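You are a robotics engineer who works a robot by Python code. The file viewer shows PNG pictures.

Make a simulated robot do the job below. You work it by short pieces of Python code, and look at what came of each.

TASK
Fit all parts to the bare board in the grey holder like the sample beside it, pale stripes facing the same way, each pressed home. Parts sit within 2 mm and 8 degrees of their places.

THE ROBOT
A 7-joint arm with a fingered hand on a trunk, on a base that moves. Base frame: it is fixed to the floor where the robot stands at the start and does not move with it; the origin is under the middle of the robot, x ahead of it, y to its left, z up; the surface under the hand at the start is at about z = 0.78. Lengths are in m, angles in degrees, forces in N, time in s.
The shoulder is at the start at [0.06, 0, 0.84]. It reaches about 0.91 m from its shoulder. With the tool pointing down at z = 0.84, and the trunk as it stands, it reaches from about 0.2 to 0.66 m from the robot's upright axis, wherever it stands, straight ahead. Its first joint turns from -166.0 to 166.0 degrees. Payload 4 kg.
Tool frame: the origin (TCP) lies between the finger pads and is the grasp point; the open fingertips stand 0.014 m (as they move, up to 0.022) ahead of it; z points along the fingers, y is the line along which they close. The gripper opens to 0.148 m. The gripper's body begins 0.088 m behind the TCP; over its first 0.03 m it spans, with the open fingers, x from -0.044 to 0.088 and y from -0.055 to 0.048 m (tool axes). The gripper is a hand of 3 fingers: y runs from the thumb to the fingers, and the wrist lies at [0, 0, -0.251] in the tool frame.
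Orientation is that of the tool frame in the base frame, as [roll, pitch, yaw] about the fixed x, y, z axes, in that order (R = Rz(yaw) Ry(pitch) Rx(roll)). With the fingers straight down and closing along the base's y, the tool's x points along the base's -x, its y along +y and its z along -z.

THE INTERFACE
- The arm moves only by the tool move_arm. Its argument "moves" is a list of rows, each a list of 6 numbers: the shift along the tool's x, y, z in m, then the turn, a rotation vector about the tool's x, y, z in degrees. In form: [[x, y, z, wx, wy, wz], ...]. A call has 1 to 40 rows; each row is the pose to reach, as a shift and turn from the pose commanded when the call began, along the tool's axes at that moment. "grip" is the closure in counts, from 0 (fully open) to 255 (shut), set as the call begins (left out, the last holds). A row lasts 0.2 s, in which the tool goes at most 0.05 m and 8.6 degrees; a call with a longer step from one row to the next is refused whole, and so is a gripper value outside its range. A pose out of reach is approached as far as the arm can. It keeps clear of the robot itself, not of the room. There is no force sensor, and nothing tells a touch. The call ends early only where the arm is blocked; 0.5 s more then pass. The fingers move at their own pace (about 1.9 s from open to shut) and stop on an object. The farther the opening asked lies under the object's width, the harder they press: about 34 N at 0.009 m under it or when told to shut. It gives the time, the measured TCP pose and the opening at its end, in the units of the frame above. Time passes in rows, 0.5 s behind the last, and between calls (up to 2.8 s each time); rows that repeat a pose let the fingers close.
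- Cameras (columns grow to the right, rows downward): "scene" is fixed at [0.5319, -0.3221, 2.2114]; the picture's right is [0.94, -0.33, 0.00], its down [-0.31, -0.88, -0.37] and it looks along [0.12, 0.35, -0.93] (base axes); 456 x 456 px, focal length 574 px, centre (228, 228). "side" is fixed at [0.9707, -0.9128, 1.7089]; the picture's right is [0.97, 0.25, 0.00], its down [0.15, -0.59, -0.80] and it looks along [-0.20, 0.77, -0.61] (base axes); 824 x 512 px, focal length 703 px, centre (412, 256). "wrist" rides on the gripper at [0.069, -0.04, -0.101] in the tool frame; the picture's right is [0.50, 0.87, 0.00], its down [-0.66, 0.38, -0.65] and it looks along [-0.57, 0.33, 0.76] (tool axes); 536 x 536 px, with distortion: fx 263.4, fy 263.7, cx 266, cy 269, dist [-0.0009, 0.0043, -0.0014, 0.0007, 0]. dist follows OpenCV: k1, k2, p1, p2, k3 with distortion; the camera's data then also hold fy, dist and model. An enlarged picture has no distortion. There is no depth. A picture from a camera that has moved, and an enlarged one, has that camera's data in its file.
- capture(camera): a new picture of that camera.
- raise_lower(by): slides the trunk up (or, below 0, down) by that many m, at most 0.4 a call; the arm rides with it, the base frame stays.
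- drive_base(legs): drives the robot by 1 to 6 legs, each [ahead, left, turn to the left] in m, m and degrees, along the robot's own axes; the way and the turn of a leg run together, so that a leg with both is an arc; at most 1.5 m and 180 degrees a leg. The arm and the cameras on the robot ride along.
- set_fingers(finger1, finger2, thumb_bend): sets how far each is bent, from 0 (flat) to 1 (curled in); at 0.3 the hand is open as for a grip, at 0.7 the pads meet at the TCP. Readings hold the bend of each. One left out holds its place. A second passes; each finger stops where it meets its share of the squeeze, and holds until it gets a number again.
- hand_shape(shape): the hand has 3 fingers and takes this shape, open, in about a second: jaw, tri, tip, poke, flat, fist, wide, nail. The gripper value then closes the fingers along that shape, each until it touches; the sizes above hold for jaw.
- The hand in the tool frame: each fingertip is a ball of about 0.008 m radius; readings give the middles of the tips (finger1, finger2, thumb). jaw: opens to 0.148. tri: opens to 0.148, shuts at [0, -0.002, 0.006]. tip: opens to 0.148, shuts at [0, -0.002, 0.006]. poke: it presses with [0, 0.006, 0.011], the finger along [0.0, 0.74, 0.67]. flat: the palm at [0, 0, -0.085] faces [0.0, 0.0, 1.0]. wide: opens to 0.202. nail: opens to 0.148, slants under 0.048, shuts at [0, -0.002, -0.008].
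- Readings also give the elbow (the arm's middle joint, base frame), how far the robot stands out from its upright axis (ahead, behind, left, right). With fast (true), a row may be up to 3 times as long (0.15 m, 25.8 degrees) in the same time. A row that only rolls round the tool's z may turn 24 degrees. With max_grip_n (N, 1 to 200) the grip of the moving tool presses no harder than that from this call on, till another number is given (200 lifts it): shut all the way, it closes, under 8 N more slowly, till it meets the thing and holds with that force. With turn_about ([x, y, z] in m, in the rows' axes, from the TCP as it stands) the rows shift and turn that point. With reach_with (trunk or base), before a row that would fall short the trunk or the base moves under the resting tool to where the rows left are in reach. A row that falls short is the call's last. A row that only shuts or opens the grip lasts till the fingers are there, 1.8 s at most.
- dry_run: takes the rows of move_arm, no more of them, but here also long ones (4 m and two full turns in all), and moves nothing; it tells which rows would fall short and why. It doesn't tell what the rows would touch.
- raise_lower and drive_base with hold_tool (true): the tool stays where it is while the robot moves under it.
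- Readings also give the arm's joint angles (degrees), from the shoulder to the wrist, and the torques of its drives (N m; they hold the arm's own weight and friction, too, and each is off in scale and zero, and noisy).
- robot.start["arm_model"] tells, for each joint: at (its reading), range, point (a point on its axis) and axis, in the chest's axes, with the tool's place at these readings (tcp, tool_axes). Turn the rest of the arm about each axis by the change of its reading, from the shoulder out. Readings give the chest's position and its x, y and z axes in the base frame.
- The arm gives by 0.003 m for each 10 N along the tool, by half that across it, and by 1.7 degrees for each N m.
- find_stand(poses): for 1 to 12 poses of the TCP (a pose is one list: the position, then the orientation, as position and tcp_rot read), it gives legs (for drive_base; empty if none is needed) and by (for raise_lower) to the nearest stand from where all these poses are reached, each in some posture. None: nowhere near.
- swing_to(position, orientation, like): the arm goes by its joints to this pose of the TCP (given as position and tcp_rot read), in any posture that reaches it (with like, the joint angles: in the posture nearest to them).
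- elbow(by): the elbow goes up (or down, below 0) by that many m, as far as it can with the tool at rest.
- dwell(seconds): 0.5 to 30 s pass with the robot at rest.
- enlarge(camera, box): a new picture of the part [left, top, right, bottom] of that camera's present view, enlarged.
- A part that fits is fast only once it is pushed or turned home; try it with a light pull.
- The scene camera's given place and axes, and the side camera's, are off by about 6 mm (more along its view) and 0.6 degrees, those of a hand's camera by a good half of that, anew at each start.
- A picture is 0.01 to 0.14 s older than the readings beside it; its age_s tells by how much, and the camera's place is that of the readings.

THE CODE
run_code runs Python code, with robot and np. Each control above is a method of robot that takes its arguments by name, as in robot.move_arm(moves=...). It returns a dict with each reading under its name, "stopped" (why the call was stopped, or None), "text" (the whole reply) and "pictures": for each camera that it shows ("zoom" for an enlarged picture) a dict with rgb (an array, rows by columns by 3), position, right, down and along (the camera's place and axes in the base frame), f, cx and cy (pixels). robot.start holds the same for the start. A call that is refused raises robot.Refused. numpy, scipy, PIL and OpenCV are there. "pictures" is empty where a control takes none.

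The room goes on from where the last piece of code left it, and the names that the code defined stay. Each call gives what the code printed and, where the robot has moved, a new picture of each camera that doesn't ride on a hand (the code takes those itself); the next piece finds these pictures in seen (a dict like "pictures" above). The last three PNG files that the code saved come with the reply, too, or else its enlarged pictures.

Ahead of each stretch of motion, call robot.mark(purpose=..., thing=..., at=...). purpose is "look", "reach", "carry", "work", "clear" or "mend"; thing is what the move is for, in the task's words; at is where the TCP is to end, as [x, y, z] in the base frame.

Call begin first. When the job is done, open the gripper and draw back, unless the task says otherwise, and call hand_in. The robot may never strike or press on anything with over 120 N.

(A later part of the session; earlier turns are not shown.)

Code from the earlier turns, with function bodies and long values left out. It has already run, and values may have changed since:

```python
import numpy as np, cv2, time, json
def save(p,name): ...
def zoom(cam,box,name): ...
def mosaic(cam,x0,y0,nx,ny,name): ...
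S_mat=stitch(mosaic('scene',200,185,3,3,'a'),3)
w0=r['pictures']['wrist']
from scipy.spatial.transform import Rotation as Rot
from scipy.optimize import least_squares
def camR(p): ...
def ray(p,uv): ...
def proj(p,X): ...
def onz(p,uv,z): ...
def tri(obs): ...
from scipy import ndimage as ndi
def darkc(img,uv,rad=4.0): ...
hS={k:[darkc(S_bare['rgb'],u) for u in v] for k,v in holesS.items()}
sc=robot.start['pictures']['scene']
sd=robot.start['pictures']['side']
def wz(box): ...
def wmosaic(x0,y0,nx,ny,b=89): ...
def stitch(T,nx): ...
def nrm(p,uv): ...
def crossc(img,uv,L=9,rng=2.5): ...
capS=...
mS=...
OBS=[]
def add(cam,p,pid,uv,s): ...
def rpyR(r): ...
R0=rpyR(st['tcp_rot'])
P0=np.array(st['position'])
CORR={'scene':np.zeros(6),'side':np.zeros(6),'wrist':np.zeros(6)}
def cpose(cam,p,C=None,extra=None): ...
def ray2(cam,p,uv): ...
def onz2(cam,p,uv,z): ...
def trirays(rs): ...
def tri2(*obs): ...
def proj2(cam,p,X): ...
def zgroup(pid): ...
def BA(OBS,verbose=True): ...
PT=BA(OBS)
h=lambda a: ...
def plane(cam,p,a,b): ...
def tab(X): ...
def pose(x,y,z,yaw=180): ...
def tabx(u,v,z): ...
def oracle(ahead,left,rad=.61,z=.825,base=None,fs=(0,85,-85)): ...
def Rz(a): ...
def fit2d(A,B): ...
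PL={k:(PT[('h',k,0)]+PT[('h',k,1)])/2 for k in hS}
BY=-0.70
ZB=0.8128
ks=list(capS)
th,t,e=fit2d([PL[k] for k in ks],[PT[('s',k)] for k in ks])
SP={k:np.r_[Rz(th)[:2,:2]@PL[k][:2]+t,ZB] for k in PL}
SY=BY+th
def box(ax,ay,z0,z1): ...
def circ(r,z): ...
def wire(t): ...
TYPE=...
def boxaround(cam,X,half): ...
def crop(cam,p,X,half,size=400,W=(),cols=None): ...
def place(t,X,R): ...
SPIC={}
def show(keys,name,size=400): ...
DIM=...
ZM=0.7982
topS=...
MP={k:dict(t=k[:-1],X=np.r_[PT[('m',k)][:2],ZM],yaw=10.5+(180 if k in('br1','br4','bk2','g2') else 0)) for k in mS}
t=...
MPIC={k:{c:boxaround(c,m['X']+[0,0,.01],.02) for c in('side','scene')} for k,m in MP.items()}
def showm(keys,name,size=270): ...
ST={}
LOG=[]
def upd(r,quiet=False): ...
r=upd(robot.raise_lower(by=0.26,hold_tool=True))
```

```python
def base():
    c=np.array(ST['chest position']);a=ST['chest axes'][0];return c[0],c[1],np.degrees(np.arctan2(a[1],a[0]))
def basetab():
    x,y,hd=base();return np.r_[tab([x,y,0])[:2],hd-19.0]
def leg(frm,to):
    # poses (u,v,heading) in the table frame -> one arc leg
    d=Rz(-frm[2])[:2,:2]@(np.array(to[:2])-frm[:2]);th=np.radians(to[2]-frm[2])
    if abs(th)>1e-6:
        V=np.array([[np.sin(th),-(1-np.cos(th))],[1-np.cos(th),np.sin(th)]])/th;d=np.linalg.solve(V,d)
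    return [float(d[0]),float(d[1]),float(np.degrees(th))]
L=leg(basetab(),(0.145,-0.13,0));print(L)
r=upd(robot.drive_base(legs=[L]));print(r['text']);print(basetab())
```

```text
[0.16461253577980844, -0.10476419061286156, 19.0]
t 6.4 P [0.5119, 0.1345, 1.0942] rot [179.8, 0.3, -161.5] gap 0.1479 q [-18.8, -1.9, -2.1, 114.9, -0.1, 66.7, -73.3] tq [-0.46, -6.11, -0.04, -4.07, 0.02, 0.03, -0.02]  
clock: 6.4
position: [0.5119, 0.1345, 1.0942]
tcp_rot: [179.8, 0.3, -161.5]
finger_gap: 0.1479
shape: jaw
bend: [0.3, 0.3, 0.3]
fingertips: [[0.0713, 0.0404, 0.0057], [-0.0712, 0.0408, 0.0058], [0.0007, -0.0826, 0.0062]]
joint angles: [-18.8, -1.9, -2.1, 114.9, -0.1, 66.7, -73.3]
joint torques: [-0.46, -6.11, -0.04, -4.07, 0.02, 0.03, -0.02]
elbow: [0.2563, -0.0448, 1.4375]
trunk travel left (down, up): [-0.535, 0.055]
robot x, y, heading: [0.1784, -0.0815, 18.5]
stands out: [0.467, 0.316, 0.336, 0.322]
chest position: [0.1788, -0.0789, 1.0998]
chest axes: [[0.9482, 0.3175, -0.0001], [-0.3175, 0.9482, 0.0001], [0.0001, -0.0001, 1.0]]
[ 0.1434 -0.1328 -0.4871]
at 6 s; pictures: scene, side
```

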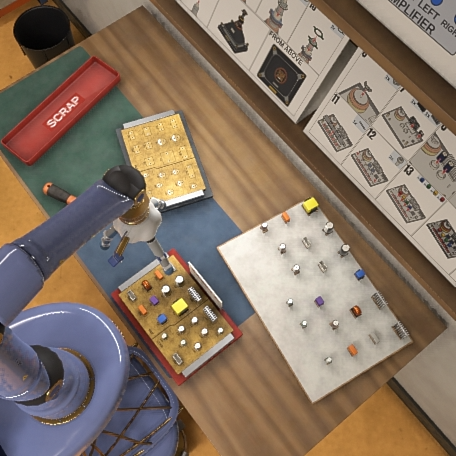

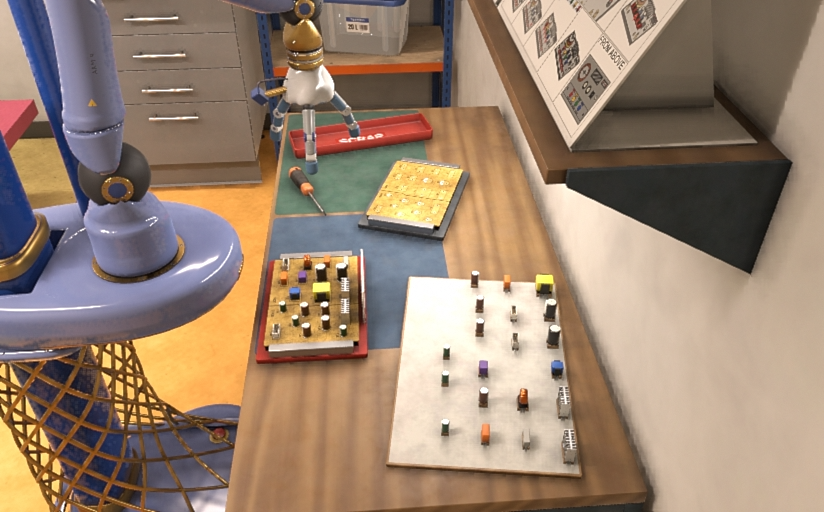

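```python
def wcap(): return robot.capture(camera='wrist')['pictures']['wrist']
def ortho(cam,p,X,half,res=1e-4,R=np.eye(3)):
    n=int(round(2*half/res));c=(n-1)/2
    q=np.array([[-1,-1],[1,-1],[1,1],[-1,1]])*c
    W=np.c_[q[:,0]*res,-q[:,1]*res,np.zeros(4)]@R.T+X
    H=cv2.getPerspectiveTransform((q+c).astype(np.float32),(proj2(cam,p,W)-.5).astype(np.float32))
    im=cv2.warpPerspective(p['rgb'],H,(n,n),flags=cv2.INTER_CUBIC|cv2.WARP_INVERSE_MAP)
    return im,(lambda x,y:np.array([(x-c)*res,-(y-c)*res,0])@R.T+X)
def inview(cam,p,X,m=8):
    o,R=cpose(cam,p);uv=proj2(cam,p,X)[0];H,W=p['rgb'].shape[:2]
    return ((X-o)@R)[2]>.02 and m<uv[0]<W-m and m<uv[1]<H-m
def zoomat(cam,p,X,half,minpx=None):
    uv=proj2(cam,p,X)[0];o,R=cpose(cam,p);dist=((X-o)@R)[2];hp=min(max(half*p['f']/dist,minpx or {'scene':38,'side':43,'wrist':45}[cam]),p['rgb'].shape[0]/2)
    H,W=p['rgb'].shape[:2];hx=hp*W/H
    l=int(np.clip(uv[0]-hx,0,W-2*hx));t=int(np.clip(uv[1]-hp,0,H-2*hp))
    return robot.enlarge(camera=cam,box=[l,t,l+int(2*hx),t+int(2*hp)])['pictures']['zoom']
def tilefor(cam,p,X,tiles,half,marg):
    for t in tiles:
        if all(inview(cam,t,X+d,2) for d in([marg,marg,0],[-marg,marg,0],[marg,-marg,0],[-marg,-marg,0])): return t
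    t=zoomat(cam,p,X,half);tiles.append(t);return t
def holeresp(im,res):
    g=im[...,0].astype(np.float32);b=im[...,2].astype(np.float32);n=int(.003/res);y,x=np.mgrid[-n:n+1,-n:n+1]*res*1000;r=np.hypot(x,y)
    k1=(r<1.1).astype(np.float32);k2=((r>1.7)&(r<2.3)).astype(np.float32)
    i=cv2.filter2D(g,-1,k1/k1.sum());o=cv2.filter2D(b,-1,k2/k2.sum());return (o-i)/(o+i+20)
def findhole(cam,t,X,rng=.001,res=1e-4):
    im,f=ortho(cam,t,X,.004+rng,res);s=holeresp(im,res);n=len(s);c=(n-1)/2;y,x=np.mgrid[:n,:n]
    s2=np.where(np.hypot(x-c,y-c)*res<=rng,s,-1);j,i=np.unravel_index(s2.argmax(),s.shape);sc_=s2.max()
    if sc_<.25: return None
    g=im[...,0].astype(float);cx,cy=float(i),float(j)
    for it in range(5):
        d=np.hypot(x-cx,y-cy)*res*1000;ring=g[(d>1.75)&(d<2.15)];hi=np.median(ring);lo=np.median(g[d<.8])
        w=np.clip((hi-g)/(hi-lo+1e-6)-.25,0,.5)*(d<2.0);cx,cy=(w*x).sum()/w.sum(),(w*y).sum()/w.sum()
    area=(w>.25).sum()*(res*1000)**2
    if np.percentile(ring,4)<lo+.6*(hi-lo) or not 4<area<9: return None
    return f(cx,cy),area
FILLED=set()
def obs_holes(cam='wrist',p=None,rng=.004,near=None,maxd=1.,half=.035,verbose=True):
    p=p or wcap();tiles=[];out={}
    ids=[k for k in PT if k[0]=='h' and k[1] not in FILLED and inview(cam,p,PT[k],10) and (near is None or np.linalg.norm(PT[k][:2]-near[:2])<maxd)]
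    if not ids: return out,p
    ts={k:tilefor(cam,p,PT[k],tiles,half,.004+rng) for k in ids}
    S=sum(np.clip(holeresp(ortho(cam,ts[k],PT[k],.004+rng,2e-4)[0],2e-4),0,1) for k in ids);j,i=np.unravel_index(S.argmax(),S.shape);c=(len(S)-1)/2
    off=np.array([(i-c)*2e-4,-(j-c)*2e-4,0])
    for k in ids:
        r=findhole(cam,ts[k],PT[k]+off,.0015)
        if r is not None: out[k]=(ts[k],proj2(cam,ts[k],r[0])[0],r[0],r[1])
    if verbose and out:
        e=np.array([v[2]-PT[k] for k,v in out.items()])*1000;print(cam,'holes',len(out),'/',len(ids),'offset',e.mean(0)[:2],'sd',e.std(0)[:2],'area',np.mean([v[3] for v in out.values()]).round(2),'tiles',len(tiles))
    return out,p
def findcross(cam,t,X,dia,yaw,rng=.003,R=None,res=None):
    res=res or 6e-5;L=dia*.27/1000
    im,f=ortho(cam,t,X,L+rng+.0012,res,Rz(yaw) if R is None else R);g=cv2.GaussianBlur(im.astype(np.float32).mean(2),(0,0),1.)
    k=int(.0012/res)|1;cl=cv2.morphologyEx(g,cv2.MORPH_CLOSE,np.ones((k,k),np.uint8));bh=(cl-g)/(cl+10)
    white=cv2.blur((cl>.6*np.percentile(cl,90)).astype(np.float32),(int(2*L/res),)*2);bh=np.clip(bh,0,.4)
    n=len(g);c=(n-1)/2;m=int(L/res);best=(-1,)
    def ker(a):
        y,x=np.mgrid[-m:m+1,-m:m+1];ca,sa=np.cos(np.radians(a)),np.sin(np.radians(a));u=x*ca-y*sa;v=-x*sa-y*ca
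        A=np.exp(-(v*res/1.2e-4)**2/2)*(abs(u)<m);B=np.exp(-(u*res/1.2e-4)**2/2)*(abs(v)<m);return (A/A.sum()).astype(np.float32),(B/B.sum()).astype(np.float32)
    y,x=np.mgrid[:n,:n];ok=(np.hypot(x-c,y-c)*res<=rng)&(white>.85)
    if not ok.any(): return None
    def ev(a):
        A,B=ker(a);s=np.sqrt(np.clip(cv2.filter2D(bh,-1,A),0,1)*np.clip(cv2.filter2D(bh,-1,B),0,1));s2=np.where(ok,s,0);j,i=np.unravel_index(s2.argmax(),s.shape);return s2.max(),a,i,j,s
    best=max((ev(a) for a in np.arange(-15,15.1,2.5)),key=lambda e:e[0]);best=max((ev(a) for a in best[1]+np.arange(-2,2.1,.25)),key=lambda e:e[0])
    v,a,i,j,s=best
    if v<.02: return None
    di=.5*(s[j,i-1]-s[j,i+1])/(s[j,i-1]-2*s[j,i]+s[j,i+1]);dj=.5*(s[j-1,i]-s[j+1,i])/(s[j-1,i]-2*s[j,i]+s[j+1,i])
    return f(i+np.clip(di,-1,1),j+np.clip(dj,-1,1)),yaw+a,v
TAKEN=set()
def obs_cross(cam='wrist',p=None,rng=.004,maxdist=.6,which=None):
    p=p or wcap();tiles=[];out={};o,R=cpose(cam,p)
    for k in [k for k in PT if k[0] in 'sm' and k[1] not in TAKEN and (which is None or k in which)]:
        X=PT[k]
        if not inview(cam,p,X,12) or (cam=='wrist' and (np.linalg.norm(X-o)>maxdist or (o-X)[2]/np.linalg.norm(X-o)<.55)): continue
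        dia=DIM[TYPE[k[1]] if k[0]=='s' else k[1][:-1]][0];t=tilefor(cam,p,X,tiles,.02,.012)
        r=findcross(cam,t,X,dia,SY if k[0]=='s' else 10.5,rng)
        if r is not None: out[k]=(t,proj2(cam,t,r[0])[0],r[0],r[1],r[2]);print(k,((r[0]-X)*1000)[:2].round(2),round(r[1],2),round(float(r[2]),3))
    return out,p
def addobs(cam,out,s=.4):
    for k,v in out.items(): add(cam,v[0],k,v[1],s)
t0=time.time();oh,w1=obs_holes(rng=.005);oc,_=obs_cross(p=w1);print(time.time()-t0);save(w1,'a.png')
print(ST['R'].T@(w1['position']-ST['P']),Rot.from_matrix((R0.T@camR(w0)).T@ST['R'].T@camR(w1)).as_rotvec(degrees=True))
```

```text
wrist holes 40 / 40 offset [ 1.9602 -0.1079] sd [0.1301 0.1318] area 7.36 tiles 3
('m', 'br1') [ 3.24 -0.89] 10.5 0.17
('m', 'br2') [ 3.37 -1.24] 10.5 0.206
('s', 'C13') [ 2.13 -1.61] 18.94 0.265
('s', 'C14') [ 2.3  -1.77] 18.94 0.221
('s', 'C19') [ 2.53 -1.9 ] 18.94 0.179
('s', 'C6') [ 2.06 -1.08] 18.94 0.307
('s', 'C7') [ 1.9 -1. ] 18.94 0.33
11.06397533416748
[ 0.0676 -0.0398 -0.1012] [ 0.1085 -0.0415 -0.2161]
at 6 s; pictures: a.png
```

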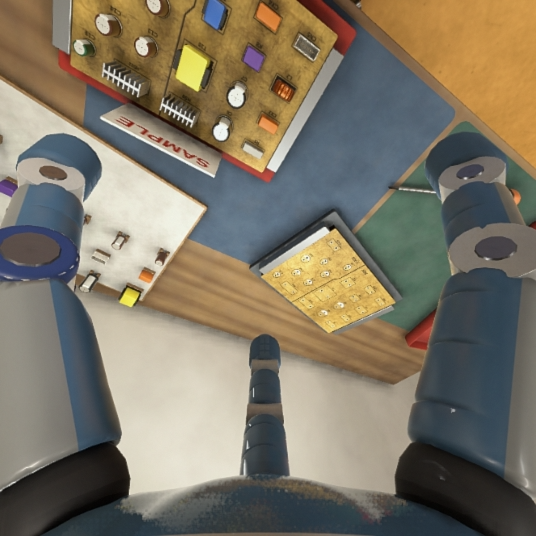

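```python
addobs('wrist',oh,.3);addobs('wrist',oc,.5)
HE=[(R0.T@(w0['position']-P0),R0.T@camR(w0))]
def note_he(p): HE.append((ST['R'].T@(p['position']-ST['P']),ST['R'].T@camR(p)))
note_he(w1)
DOWN=np.diag([-1.,1,-1])
def Rpsi(psi): return Rz(psi)@DOWN
def psi_of(R): M=R@DOWN;return np.degrees(np.arctan2(M[1,0]-M[0,1],M[0,0]+M[1,1]))
def rounded(pts,rad):
    pts=[np.array(p,float) for p in pts];out=[pts[0]]
    for i in range(1,len(pts)-1):
        a,b,c=pts[i-1:i+2];la,lc=np.linalg.norm(a-b),np.linalg.norm(c-b)
        if min(la,lc)<1e-6: out.append(b);continue
        ra=min(rad,la*(.5 if i>1 else .7));rc=min(rad,lc*(.5 if i<len(pts)-2 else .7));s=b+(a-b)/la*ra;e=b+(c-b)/lc*rc
        for t in np.linspace(0,1,12): out.append((1-t)**2*s+2*t*(1-t)*b+t*t*e)
    out.append(pts[-1]);return np.array(out)
def plan(P0_,R0_,pts,R1,turn=None,vmax=.045,v0=.012,v1=.008,acc=.014,rad=.05,rspan=(0,1),wmax=8.2,nmin=1):
    C=rounded([P0_]+list(pts),rad);s=np.r_[0,np.cumsum(np.linalg.norm(np.diff(C,axis=0),axis=1))];Lt=max(s[-1],1e-9)
    dpsi=(psi_of(R1)-psi_of(R0_)+180)%360-180
    if turn is not None: dpsi+=360*round((turn-dpsi)/360)
    rest=Rot.from_matrix((Rz(dpsi)@R0_).T@R1).as_rotvec();tot=abs(dpsi)+np.degrees(np.linalg.norm(rest))
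    g=np.linspace(0,Lt,600);x=np.clip((g/Lt-rspan[0])/(rspan[1]-rspan[0]),0,1)
    w=np.minimum(1,np.minimum(x,1-x)/.12+1e-9)*((x>0)&(x<1));fr=np.cumsum(w);fr/=fr[-1]
    v=np.minimum(vmax,np.minimum(np.sqrt(v0**2+2*acc*g),np.sqrt(v1**2+2*acc*(Lt-g))))
    dt=np.maximum(np.diff(g)/v[1:],np.diff(fr)*tot/wmax);T=np.r_[0,np.cumsum(dt)];n=max(nmin,int(np.ceil(T[-1]-1e-6)))
    ss=np.interp(np.arange(1,n+1)/n*T[-1],T,g);ff=np.interp(ss,g,fr);ff[-1]=1
    rows=[];prev=np.zeros(3)
    for a,f in zip(ss,ff):
        P=np.array([np.interp(a,s,C[:,i]) for i in range(3)]);R=Rz(dpsi*f)@R0_@Rot.from_rotvec(rest*f).as_matrix()
        rv=Rot.from_matrix(R0_.T@R).as_rotvec(degrees=True);nn=np.linalg.norm(rv)
        if nn>90:
            alt=rv-360*rv/nn
            if np.linalg.norm(alt-prev)<np.linalg.norm(rv-prev): rv=alt
        prev=rv;rows.append([float(q) for q in np.r_[R0_.T@(P-P0_),rv]])
    return rows
def gripfor(gap): return int(np.clip(round(255*(1-gap/.148)),0,255))
P1=np.r_[MP['g1']['X'][:2],0.875]
rows=plan(ST['P'],ST['R'],[np.r_[P1[:2]*.9+ST['P'][:2]*.1,.93],P1],Rpsi(-30),rad=.1)
print(len(rows));print(robot.dry_run(moves=rows)['text'])
```

```text
11
every row is in reach
fingertips at the last pose, as now bent (base frame): [[0.759, 0.037, 0.87], [0.882, -0.034, 0.87], [0.759, -0.105, 0.87]]
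at 6 s; pictures: scene, side
```

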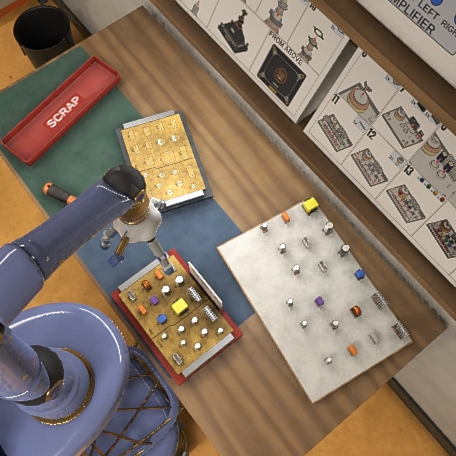

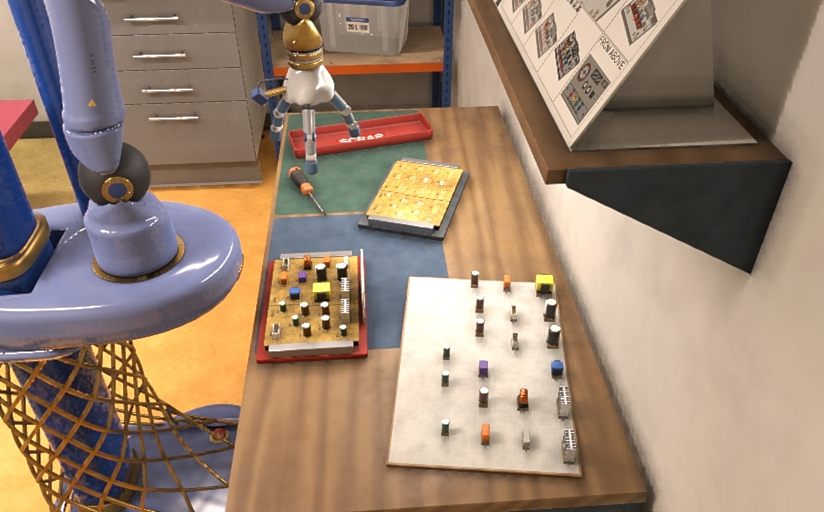

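```python
robot.mark(purpose='reach',thing='green capacitor',at=[0.800,-0.034,0.82])
r=upd(robot.move_arm(moves=rows,grip=gripfor(.028)));print(r['fingertips'],r['bend'],r['chest position'],'target',P1)
w2=wcap();note_he(w2);print(HE[-1][0],Rot.from_matrix(HE[0][1].T@HE[-1][1]).as_rotvec(degrees=True))
oc,_=obs_cross(p=w2,rng=.005);oh,_=obs_holes(p=w2,rng=.005)
save(cv2.resize(w2['rgb'],None,fx=1.5,fy=1.5),'a.png');save(zoomat('side',sd,ST['P']+[0,0,.02],.08),'b.png')
```

```text
t 9.1 P [0.8019, -0.0351, 0.8752] rot [-179.8, 0.0, 149.9] gap 0.0273 q [7.2, 51.5, -14.6, 75.2, 13.7, 55.1, -65.7] tq [-0.4, -16.73, -1.79, -3.42, -0.04, -0.09, -0.01]  
[[0.0147, 0.0079, 0.0042], [-0.0143, 0.0085, 0.0046], [-0.0001, -0.0206, 0.005]] [0.66, 0.66, 0.62] [0.1784, -0.0787, 1.0998] target [ 0.8002 -0.0335  0.875 ]
[ 0.0694 -0.0402 -0.1003] [-0.0109  0.0851 -0.1764]
('m', 'br2') [-1.01  1.38] 10.5 0.305
('m', 'br4') [4.87 1.02] 10.75 0.137
('m', 'g1') [-0.93  0.48] 10.5 0.3
('m', 'g2') [ 0.76 -4.93] 20.75 0.149
('m', 'g3') [4.53 0.02] 5.25 0.15
at 9 s; pictures: scene, side, a.png, b.png
```

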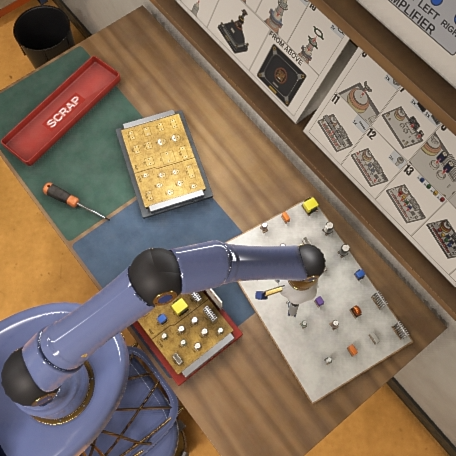

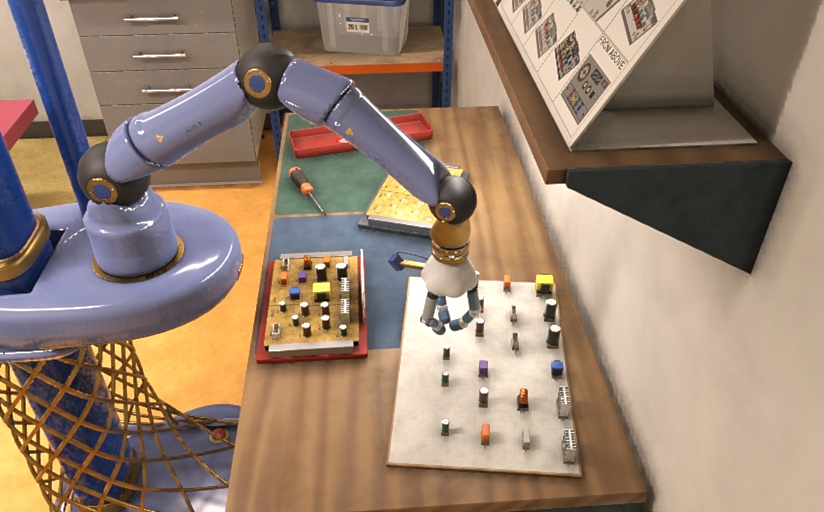

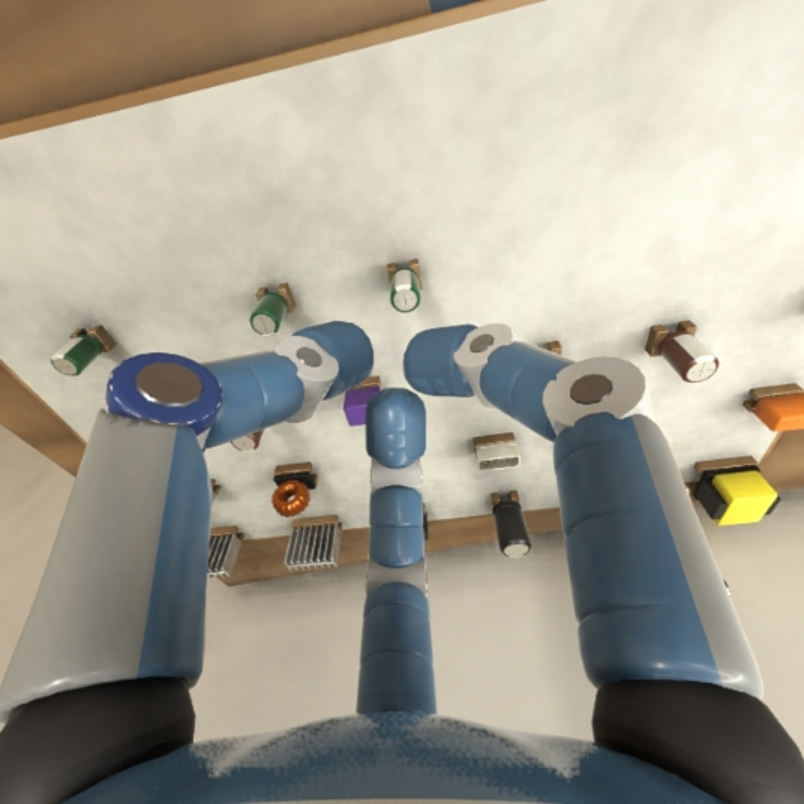

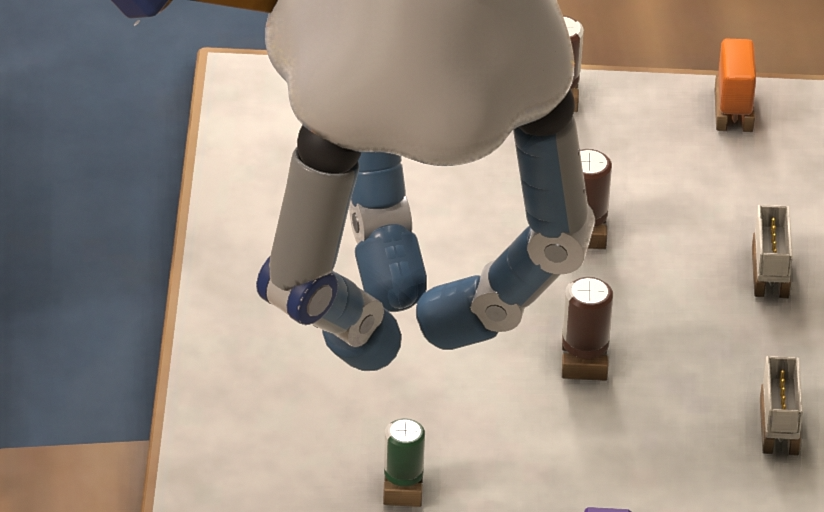

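```python
print(LOG[-1]['text'])
tipsW=np.array(ST['fingertips'])@ST['R'].T+ST['P']
def sphere_outline(cam,p,C,r):
    o,_=cpose(cam,p);d=C-o;L=np.linalg.norm(d);d/=L;a=np.cross(d,[.3,.2,1]);a/=np.linalg.norm(a);b=np.cross(d,a);t=np.radians(np.arange(0,361,10))
    return C-d*r*r/L+r*np.sqrt(1-(r/L)**2)*(np.outer(np.cos(t),a)+np.outer(np.sin(t),b))
ims=[]
for cam,p in(('wrist',w2),('side',sd)):
    t=zoomat(cam,p,ST['P'],.05);ims.append(crop(cam,t,ST['P'],.05,700,[sphere_outline(cam,t,c,.008) for c in tipsW]))
save(np.hstack(ims),'a.png')
save(np.hstack([crop('wrist',v[0],v[2],.012,300,place(k[1][:-1],v[2]-[0,0,DIM[k[1][:-1]][2]/1000],Rz(v[3]))) for k,v in oc.items()]),'b.png')
```

```text
clock: 9.1
position: [0.8019, -0.0351, 0.8752]
tcp_rot: [-179.8, 0.0, 149.9]
finger_gap: 0.0273
shape: jaw
bend: [0.66, 0.66, 0.62]
fingertips: [[0.0147, 0.0079, 0.0042], [-0.0143, 0.0085, 0.0046], [-0.0001, -0.0206, 0.005]]
joint angles: [7.2, 51.5, -14.6, 75.2, 13.7, 55.1, -65.7]
joint torques: [-0.4, -16.73, -1.79, -3.42, -0.04, -0.09, -0.01]
elbow: [0.5176, -0.0163, 1.2817]
joints allow a turn about the tool's z of: [260.0, -140.0]
trunk travel left (down, up): [-0.535, 0.055]
robot x, y, heading: [0.178, -0.0814, 18.5]
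stands out: [0.666, 0.317, 0.337, 0.322]
chest position: [0.1784, -0.0787, 1.0998]
chest axes: [[0.9484, 0.3172, -0.0001], [-0.3172, 0.9484, 0.0], [0.0001, 0.0001, 1.0]]
at 9 s; pictures: a.png, b.png
```

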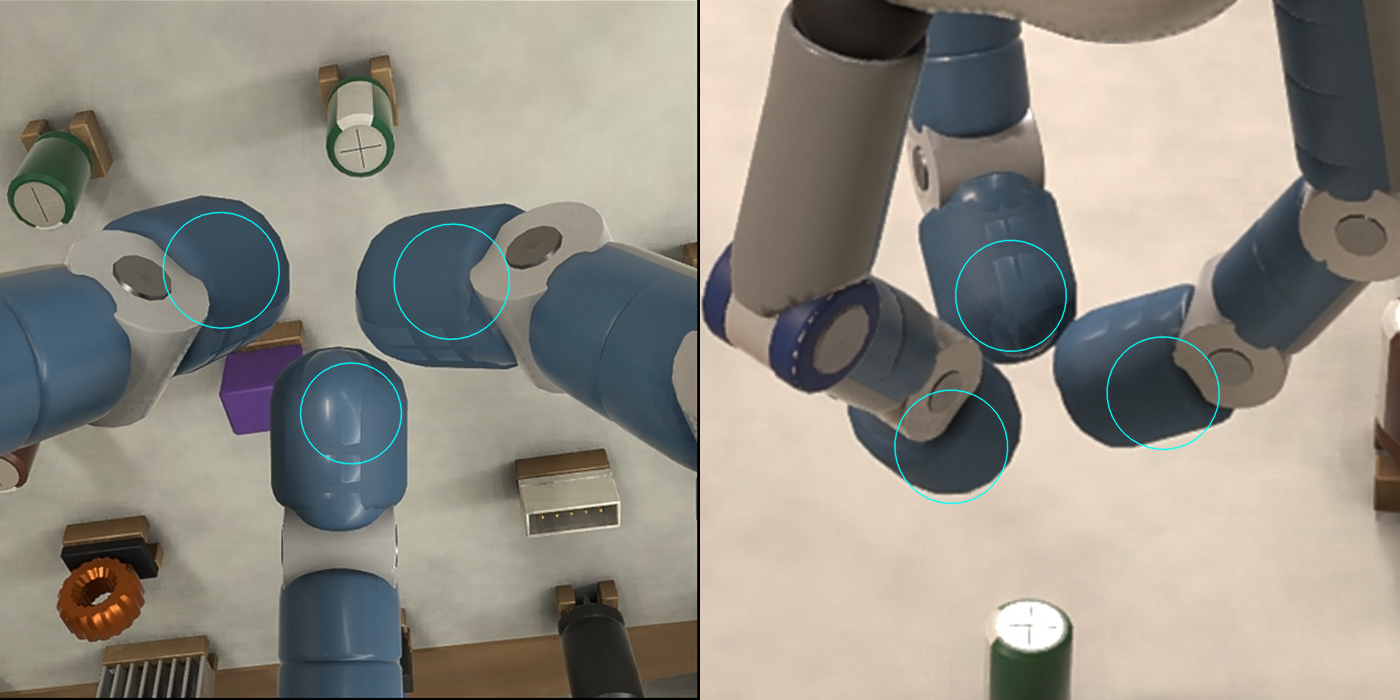

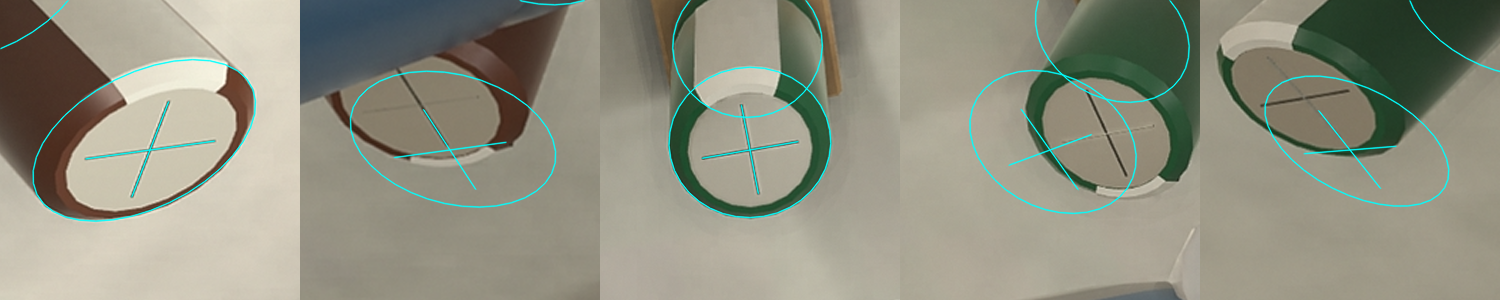

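```python
r=upd(robot.dwell(seconds=0.5));print(r['fingertips'],r['bend'],r['finger_gap'])
w2b=wcap();print(w2b['position']-w2['position'],w2b['along']-w2['along'],w2b['age_s'])
tipsW=np.array(ST['fingertips'])@ST['R'].T+ST['P']
ims=[]
for cam,p in(('wrist',w2b),('side',sd)):
    t=zoomat(cam,p,ST['P'],.04);ims.append(crop(cam,t,ST['P'],.04,600,[sphere_outline(cam,t,c,.008) for c in tipsW]))
save(np.hstack(ims),'a.png')
```

```text
t 9.6 P [0.8019, -0.0349, 0.8753] rot [-179.8, 0.1, 149.9] gap 0.0285 q [7.2, 51.4, -14.6, 75.3, 13.7, 55.1, -65.7] tq [-0.12, -16.89, -1.41, -3.72, -0.08, 0.05, -0.06]  
[[0.0186, 0.0105, 0.0056], [-0.0195, 0.0102, 0.0062], [0.0002, -0.0218, 0.0065]] [0.63, 0.63, 0.62] 0.0285
[-0.0001  0.0001  0.0001] [0.0006 0.0001 0.0005] 0.099
at 10 s; pictures: scene, side, a.png
```

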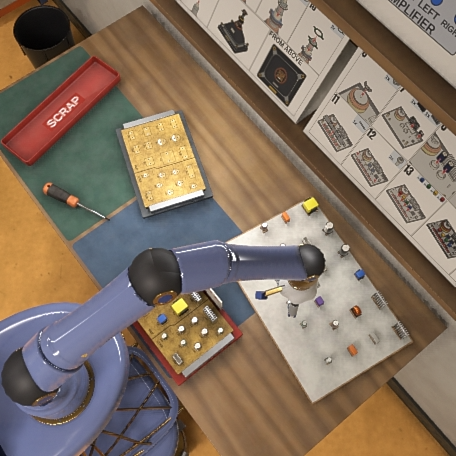

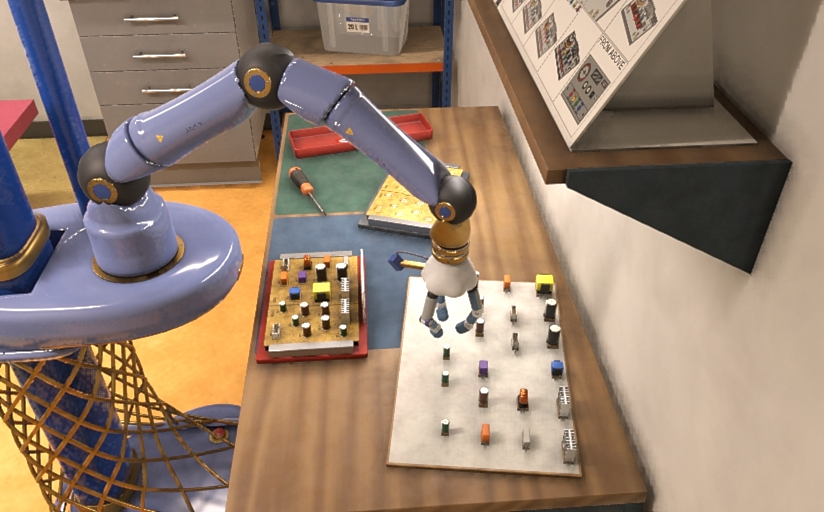

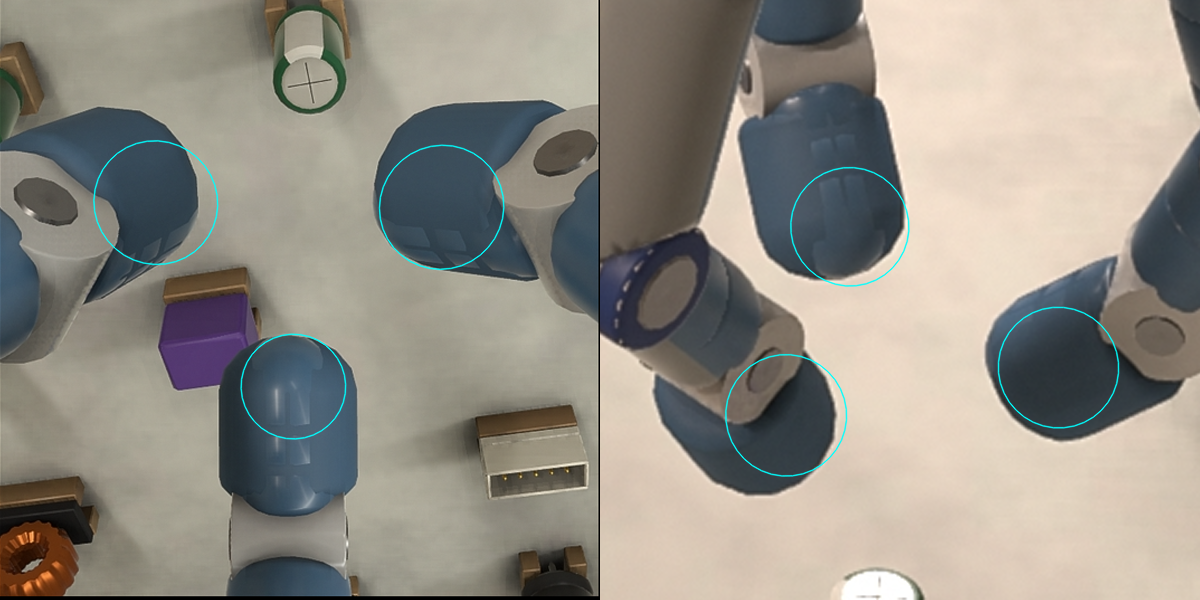

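```python
def findcross(cam,t,X,dia,yaw,rng=.003,R=None,res=None,arng=15):
    res=res or 6e-5;L=dia*.27/1000
    im,f=ortho(cam,t,X,L+rng+.0015,res,Rz(yaw) if R is None else R);g=cv2.GaussianBlur(im.astype(np.float32).mean(2),(0,0),1.)
    k=int(.0012/res)|1;cl=cv2.morphologyEx(g,cv2.MORPH_CLOSE,np.ones((k,k),np.uint8));bh=np.clip((cl-g)/(cl+10),0,.4)
    se=cv2.getStructuringElement(cv2.MORPH_ELLIPSE,(int(1.8*L/res)|1,)*2);uni=cv2.erode(cl,se)/(cv2.dilate(cl,se)+1)
    n=len(g);c=(n-1)/2;m=int(L/res)
    def ker(a):
        y,x=np.mgrid[-m:m+1,-m:m+1];ca,sa=np.cos(np.radians(a)),np.sin(np.radians(a));u=x*ca-y*sa;v=-x*sa-y*ca
        A=np.exp(-(v*res/1.2e-4)**2/2)*(abs(u)<m);B=np.exp(-(u*res/1.2e-4)**2/2)*(abs(v)<m);return (A/A.sum()).astype(np.float32),(B/B.sum()).astype(np.float32)
    y,x=np.mgrid[:n,:n];ok=(np.hypot(x-c,y-c)*res<=rng)&(uni>.8)&(cl>60)
    if not ok.any(): return None
    def ev(a):
        A,B=ker(a);s=np.sqrt(np.clip(cv2.filter2D(bh,-1,A),0,1)*np.clip(cv2.filter2D(bh,-1,B),0,1));s2=np.where(ok,s,0);j,i=np.unravel_index(s2.argmax(),s.shape);return s2.max(),a,i,j,s
    best=max((ev(a) for a in np.arange(-arng,arng+.1,2.5)),key=lambda e:e[0]);best=max((ev(a) for a in best[1]+np.arange(-2,2.1,.25)),key=lambda e:e[0])
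    v,a,i,j,s=best
    if v<.04: return None
    di=.5*(s[j,i-1]-s[j,i+1])/(s[j,i-1]-2*s[j,i]+s[j,i+1]);dj=.5*(s[j-1,i]-s[j+1,i])/(s[j-1,i]-2*s[j,i]+s[j+1,i])
    return f(i+np.clip(di,-1,1),j+np.clip(dj,-1,1)),yaw+a,v
oc,_=obs_cross(p=w2b,rng=.004);addobs('wrist',oc,.7)
PSIG=(.0006,.12);PT=BA(OBS)
print(np.mean([h[0] for h in HE],0))
# pad outlines in the wrist picture
TW=wmosaic(200,180,2,2,70) if False else None
t2=robot.enlarge(camera='wrist',box=[190,170,350,330])['pictures']['zoom'];save(cv2.resize(t2['rgb'],None,fx=2,fy=2,interpolation=cv2.INTER_CUBIC),'a.png')
```

```text
('m', 'br2') [-1.12  1.42] 10.5 0.304
('m', 'br4') [-0.5  -0.08] 10.5 0.143
('m', 'g1') [-1.08  0.42] 10.5 0.297
('m', 'g2') [-0.73 -0.13] 10.5 0.119
('m', 'g3') [-0.71 -0.88] 10.5 0.147
scene [ 1.0827 -5.7406  1.739 ] [0.0564 0.0835 0.2571] sd [1.7942 1.9972 2.9684]
side [-0.0805 -1.082   3.5491] [-0.3845 -0.4123 -0.1229] sd [1.9825 2.1669 2.5501]
wrist [1.2299 0.2121 3.5692] [-0.2744 -0.0271  0.263 ] sd [1.2798 1.6791 2.3798]
rms [0.2, 0.51, 0.36, 0.25, 0.36]
{'board': 0.812, 'mbk': 0.8323, 'mbr': 0.8222, 'mg': 0.8171, 'sbk': 0.8466, 'sbr': 0.8366, 'sg': 0.8316} sd z 2.8222359785232434 sd xy [1.9511 1.9436]
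[[-0.2091  0.7456 -0.535   0.0275 -0.0046 -0.0051]
 [ 0.3722 -0.8282  0.4229 -0.0263  0.0145  0.0132]
 [-0.0615  0.0641  0.1525 -0.0593 -0.0163  0.0474]]
[ 0.0686 -0.0399 -0.1002]
at 10 s; pictures: a.png
```

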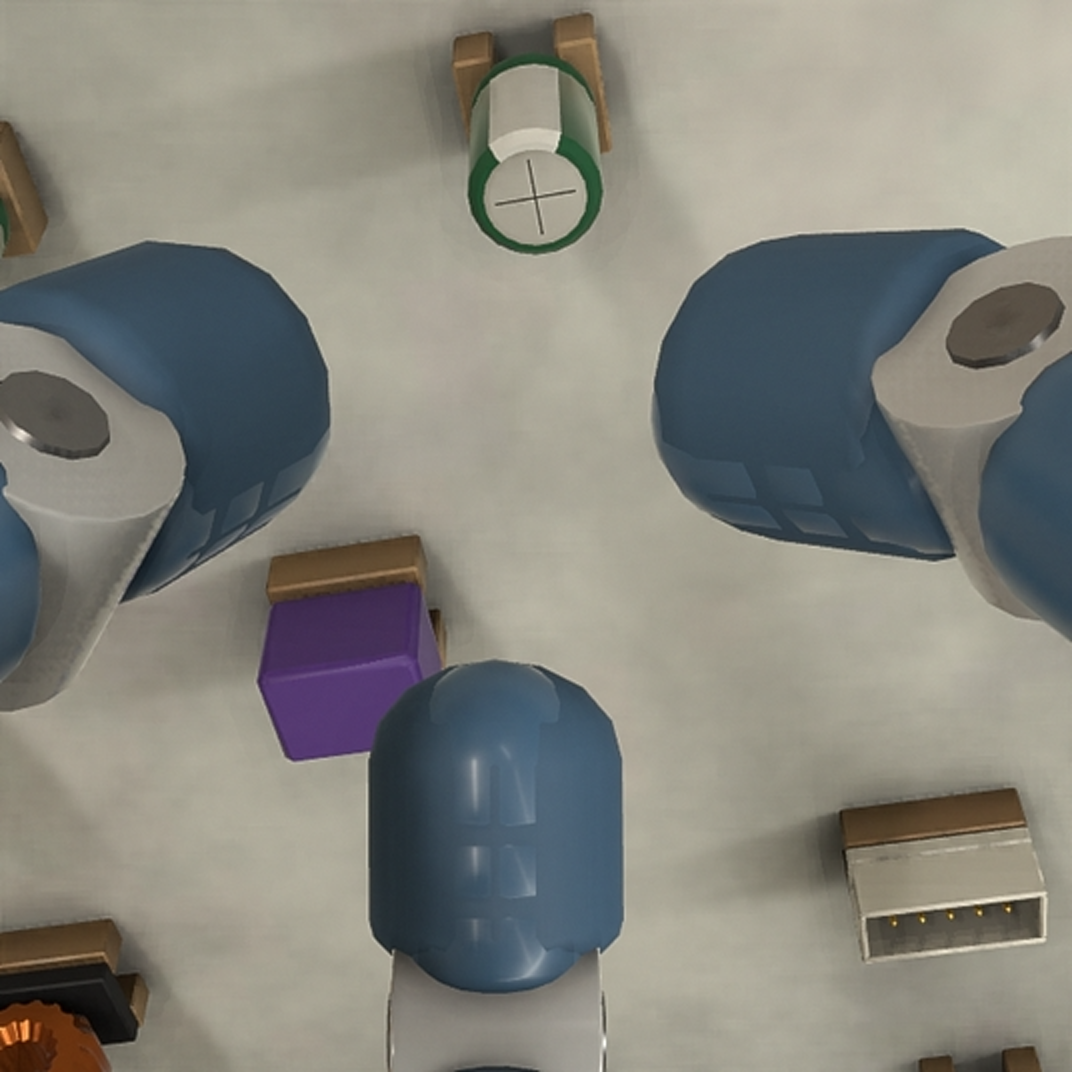

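```python
t3=zoomat('side',sd,ST['P'],.04)
def bluemask(im):
    a=im.astype(np.float32);return (a[...,2]-a[...,0])/(a.sum(2)+30)
def support(cam,t,C,ang,r=.008,win=.0035,thr=None):
    # outermost pad pixel along the picture direction ang, near the ball's outline
    o,R=cpose(cam,t);s=t['f']/((C-o)@R)[2];uv=proj2(cam,t,C)[0];d=np.array([np.cos(np.radians(ang)),np.sin(np.radians(ang))]);n=np.array([-d[1],d[0]])
    m=bluemask(t['rgb']);a=np.arange(.003,.013,2e-5)*s;best=[]
    for b in np.linspace(-win,win,21)*s:
        q=uv+np.outer(a,d)+b*n;v=ndi.map_coordinates(m,[q[:,1]-.5,q[:,0]-.5],order=1);th=(v[:40].mean()*.3+v[-40:].mean()*.7);i=np.argmax(v<th);best.append(q[i]@d)
    return d,np.sort(best)[-2]
def tipfit(specs,tips,R,P,rho=None):
    M=[(cam,t,i)+support(cam,t,tips[i]@R.T+P,ang) for cam,t,i,ang in specs]
    def f(x):
        out=[]
        for cam,t,i,d,v in M:
            C=tips[i]@R.T+P+x[:3]/1000;o,Rc=cpose(cam,t);out.append(((proj2(cam,t,sphere_outline(cam,t,C,x[3]/1000))@d).max()-v)/t['f']*((C-o)@Rc)[2]*1000)
        return np.r_[out,(x[3]-8)*.3]
    s=least_squares(f,[0,0,0,8.],diff_step=None);return s.x,s.fun
def tipsat(r): return np.array([[r*.866,r*.5,.006],[-r*.866,r*.5,.006],[0,-r,.006]])
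specs=[('wrist',t2,2,0),('wrist',t2,2,20),('wrist',t2,0,180),('wrist',t2,0,160),('wrist',t2,1,270),('side',t3,2,0),('side',t3,1,180),('side',t3,0,70)]
x,e=tipfit(specs,tipsat(.0219),ST['R'],ST['P']);print(x,e)
Ptrue=ST['P']+x[:3]/1000;o,Rc=cpose('wrist',w2b);print('cam in tool',ST['R'].T@(o-Ptrue),'BA:',ST['R'].T@(o-ST['P']))
tipsW=tipsat(.0219)@ST['R'].T+Ptrue
save(np.hstack([crop(cam,t,ST['P'],.035,600,[sphere_outline(cam,t,c,x[3]/1000) for c in tipsW]) for cam,t in(('wrist',t2),('side',t3))]),'a.png')
print(PT[('m','g1')],Ptrue)
```

```text
[-0.1467 -0.1103  1.9894  7.8671] [ 0.0222  0.2508 -0.005   0.0458 -0.2141 -0.3619  0.0324  0.2408 -0.0399]
cam in tool [ 0.0676 -0.0379 -0.0958] BA: [ 0.0677 -0.038  -0.0978]
[ 0.8018 -0.0316  0.8171] [ 0.8018 -0.035   0.8773]
at 10 s; pictures: a.png
```

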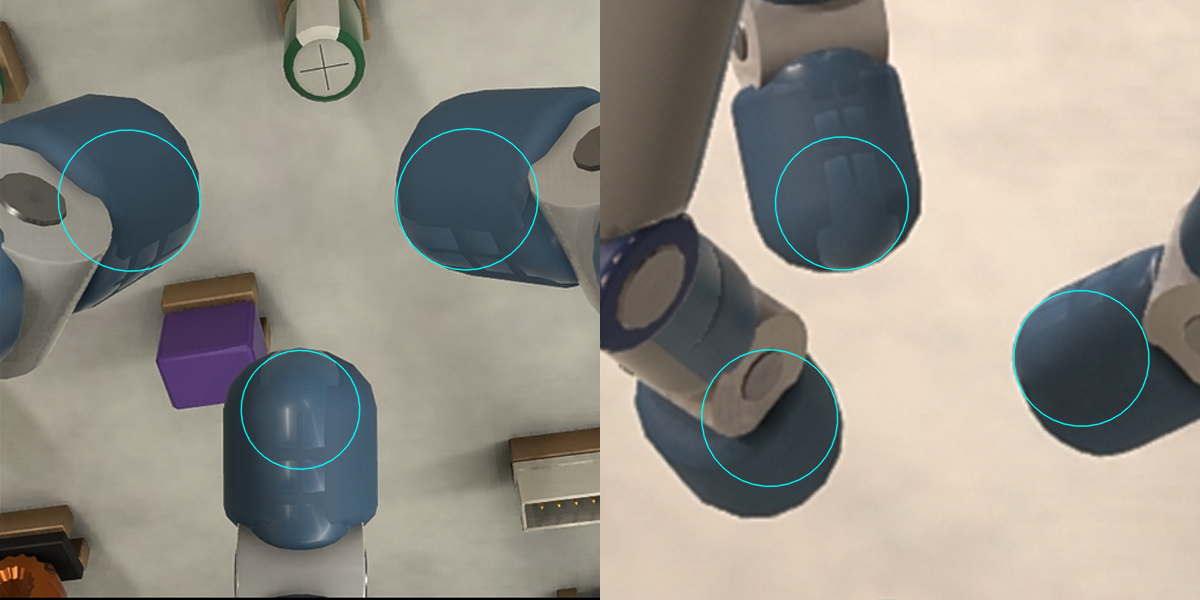

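```python
CTp=np.array([0.0676,-0.0379,-0.0962]);CTR=Rot.from_matrix([h[1] for h in HE]).mean().as_matrix()@Rot.from_rotvec(CORR['wrist'][3:]).as_matrix()
FIX={}
def pkey(p): return tuple(np.round(p['position'],5))+tuple(np.round(p['along'],5))
_cpose0=cpose
def cpose(cam,p,C=None,extra=None):
    if cam=='wrist' and C is None and pkey(p) in FIX: return FIX[pkey(p)]
    return _cpose0(cam,p,C,extra)
CUR={}
def settool(p):
    o,R=cpose('wrist',p);CUR['R']=R@CTR.T;CUR['P']=o-CUR['R']@CTp;CUR['p']=p
def look():
    p=wcap();note_he(p);FIX.pop(pkey(p),None);o,R=cpose('wrist',p)
    o2=ST['P']+ST['R']@CTp+[0,0,.0015];R2=ST['R']@CTR
    FIX[pkey(p)]=((o+o2)/2,Rot.from_matrix([R,R2]).mean().as_matrix());CUR['raw']=(o,R,o2,R2);settool(p);return p
def pnp(p,outs,sp=.0008,sr=.15,verbose=True):
    o0,R0_=cpose('wrist',p);items=[(k,v) for out in outs for k,v in out.items()]
    if not items: return
    X=np.array([PT[k] for k,v in items]);uv=np.array([nrm(v[0],v[1]) for k,v in items]);sg=np.array([.00006 if k[0]=='h' else .00012 for k,v in items])
    def f(x):
        R=Rot.from_rotvec(np.radians(x[3:])).as_matrix()@R0_;c=(X-o0-x[:3]/1000)@R
        return np.r_[((c[:,:2]/c[:,2:]-uv)*c[:,2:]/sg[:,None]).ravel(),x[:3]/1000/sp,x[3:]/sr]
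    s=least_squares(f,np.zeros(6),loss='soft_l1',f_scale=2);x=s.x
    FIX[pkey(p)]=(o0+x[:3]/1000,Rot.from_rotvec(np.radians(x[3:])).as_matrix()@R0_);settool(p)
    LOGP.append(dict(raw=CUR['raw'],fix=FIX[pkey(p)],n=len(items),P=ST['P'].copy(),R=ST['R'].copy()))
    if verbose: print('pnp n',len(items),'d',x.round(2),'rms',np.sqrt((s.fun[:-6]**2).mean()).round(2),'tool',CUR['P'],'psi',round(psi_of(CUR['R']),2),'lean',np.degrees(CUR['R'][:2,2]).round(2))
LOGP=[]
def go(pts,R1=None,grip=None,force=None,quiet=False,hold=0,**kw):
    rows=plan(CUR['P'],CUR['R'],pts,CUR['R'] if R1 is None else R1,**kw);rows+=[rows[-1]]*hold;a={}
    if grip is not None: a['grip']=grip
    if force is not None: a['max_grip_n']=force
    r=upd(robot.move_arm(moves=rows,**a),quiet)
    if R1 is not None: CUR['R']=R1
    CUR['P']=np.array(pts[-1],float);CUR['goal']=CUR['P'].copy();return r
import io,contextlib
def silent(f,*a,**k):
    with contextlib.redirect_stdout(io.StringIO()): return f(*a,**k)
p=look();oc,_=silent(obs_cross,p=p,rng=.003);pnp(p,[oc])
G=PT[('m','g1')].copy();print(G)
go([G],Rpsi(-30),vmax=.025,v1=.005)
p=look();oc,_=obs_cross(p=p,rng=.003,maxdist=.3);pnp(p,[oc]);print('error mm',(CUR['P']-G)*1000,ST['fingertips'])
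def tipview(X,t,R,name='a.png',half=.03,size=560,tips=None):
    tw=(np.array(ST['fingertips']) if tips is None else tips)@CUR['R'].T+CUR['P'];ims=[];c=X+R@[0,0,DIM[t][2]/2000]
    for cam,pp in(('wrist',CUR['p']),('side',sd)):
        z=zoomat(cam,pp,c,half*1.1);W=place(t,X,R);ims.append(crop(cam,z,c,half,size,W+[sphere_outline(cam,z,q,.008) for q in tw],[(0,255,255)]*len(W)+[(255,0,255)]*3))
    save(np.hstack(ims),name)
tipview(G-[0,0,.0195],'g',Rz(10.5),tips=tipsat(.0219))
```

```text
pnp n 5 d [ 0.11 -0.08  0.01  0.05 -0.05 -0.  ] rms 0.25 tool [ 0.802  -0.0348  0.8769] psi -30.05 lean [ 0.04 -0.14]
[ 0.8018 -0.0316  0.8171]
t 10.9 P [0.7977, -0.0301, 0.8158] rot [-179.8, 0.1, 149.9] gap 0.0285 q [6.7, 57.3, -14.5, 75.7, 15.9, 49.0, -66.7] tq [-0.52, -17.01, -1.64, -3.62, -0.05, -0.08, -0.08]  
('m', 'g1') [-1.75  0.44] 10.25 0.234
pnp n 1 d [ 0.9  -0.35  0.72 -0.02 -0.08 -0.02] rms 0.14 tool [ 0.7996 -0.0301  0.8182] psi -30.03 lean [ 0.1  -0.21]
error mm [-2.13    1.4439  1.1593] [[0.0186, 0.0105, 0.0056], [-0.0195, 0.0102, 0.0062], [0.0002, -0.0218, 0.0065]]
at 11 s; pictures: scene, side, a.png
```

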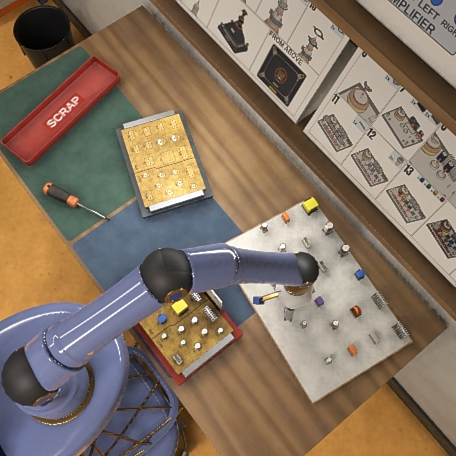

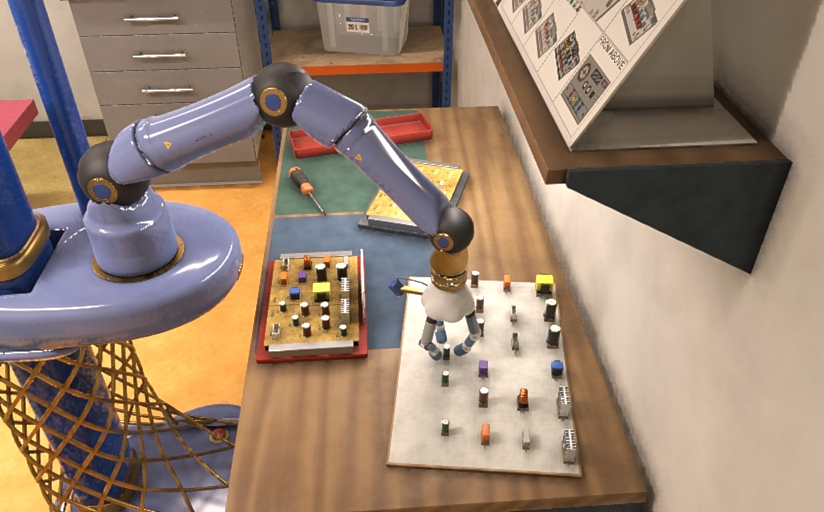

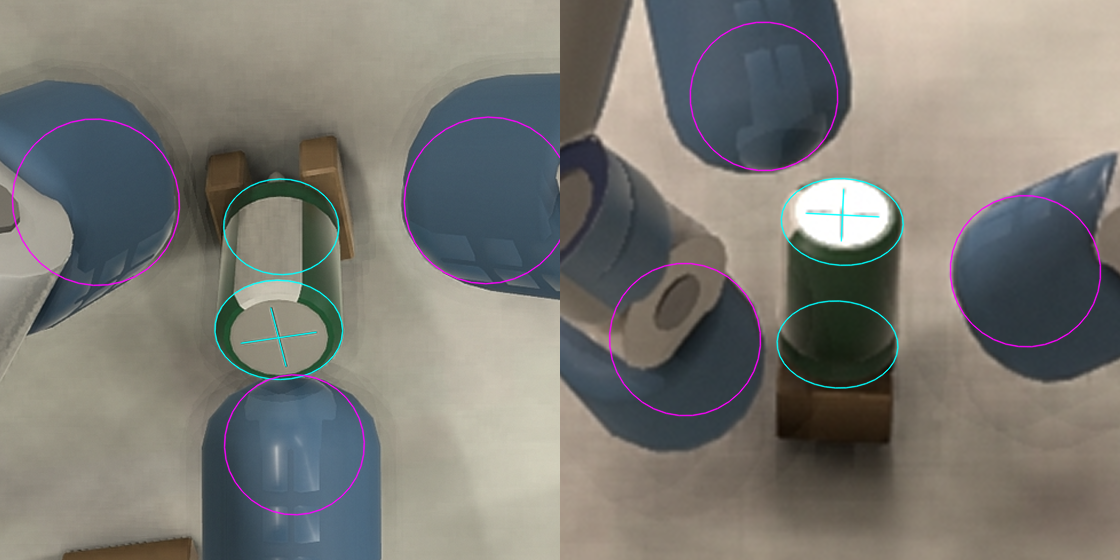

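```python
P_before=CUR['P'].copy()
go([G],nmin=2)
p=look();oc,_=obs_cross(p=p,rng=.003,maxdist=.3);pnp(p,[oc]);print('error mm',(CUR['P']-G)*1000,ST['fingertips'])
def tipside(r=None,tips=None):
    t3=zoomat('side',sd,CUR['P'],.04);tp=tipsat(r) if tips is None else tips
    x,e=tipfit([('wrist',zoomat('wrist',CUR['p'],CUR['P']+[0,0,-.006],.035),i,a) for i,a in((2,0),(0,180))]+[('side',t3,2,0),('side',t3,1,180)],tp,CUR['R'],CUR['P']);print('tips vs estimate',x,e)
tipview(G-[0,0,.0195],'g',Rz(10.5),tips=tipsat(.0219))
```

```text
t 11.6 P [0.8012, -0.0315, 0.815] rot [-179.8, 0.0, 149.9] gap 0.0285 q [7.0, 57.8, -14.5, 75.0, 15.9, 49.3, -66.8] tq [-0.21, -16.55, -1.57, -3.69, -0.04, 0.07, -0.01]  
('m', 'g1') [0.22 0.5 ] 10.25 0.242
pnp n 1 d [-0.11 -0.43 -0.09 -0.02  0.01 -0.02] rms 0.06 tool [ 0.8016 -0.0317  0.8159] psi -30.11 lean [-0.12 -0.18]
error mm [-0.2093 -0.1439 -1.1476] [[0.0186, 0.0105, 0.0056], [-0.0195, 0.0102, 0.0062], [0.0002, -0.0218, 0.0065]]
at 12 s; pictures: scene, side, a.png
```

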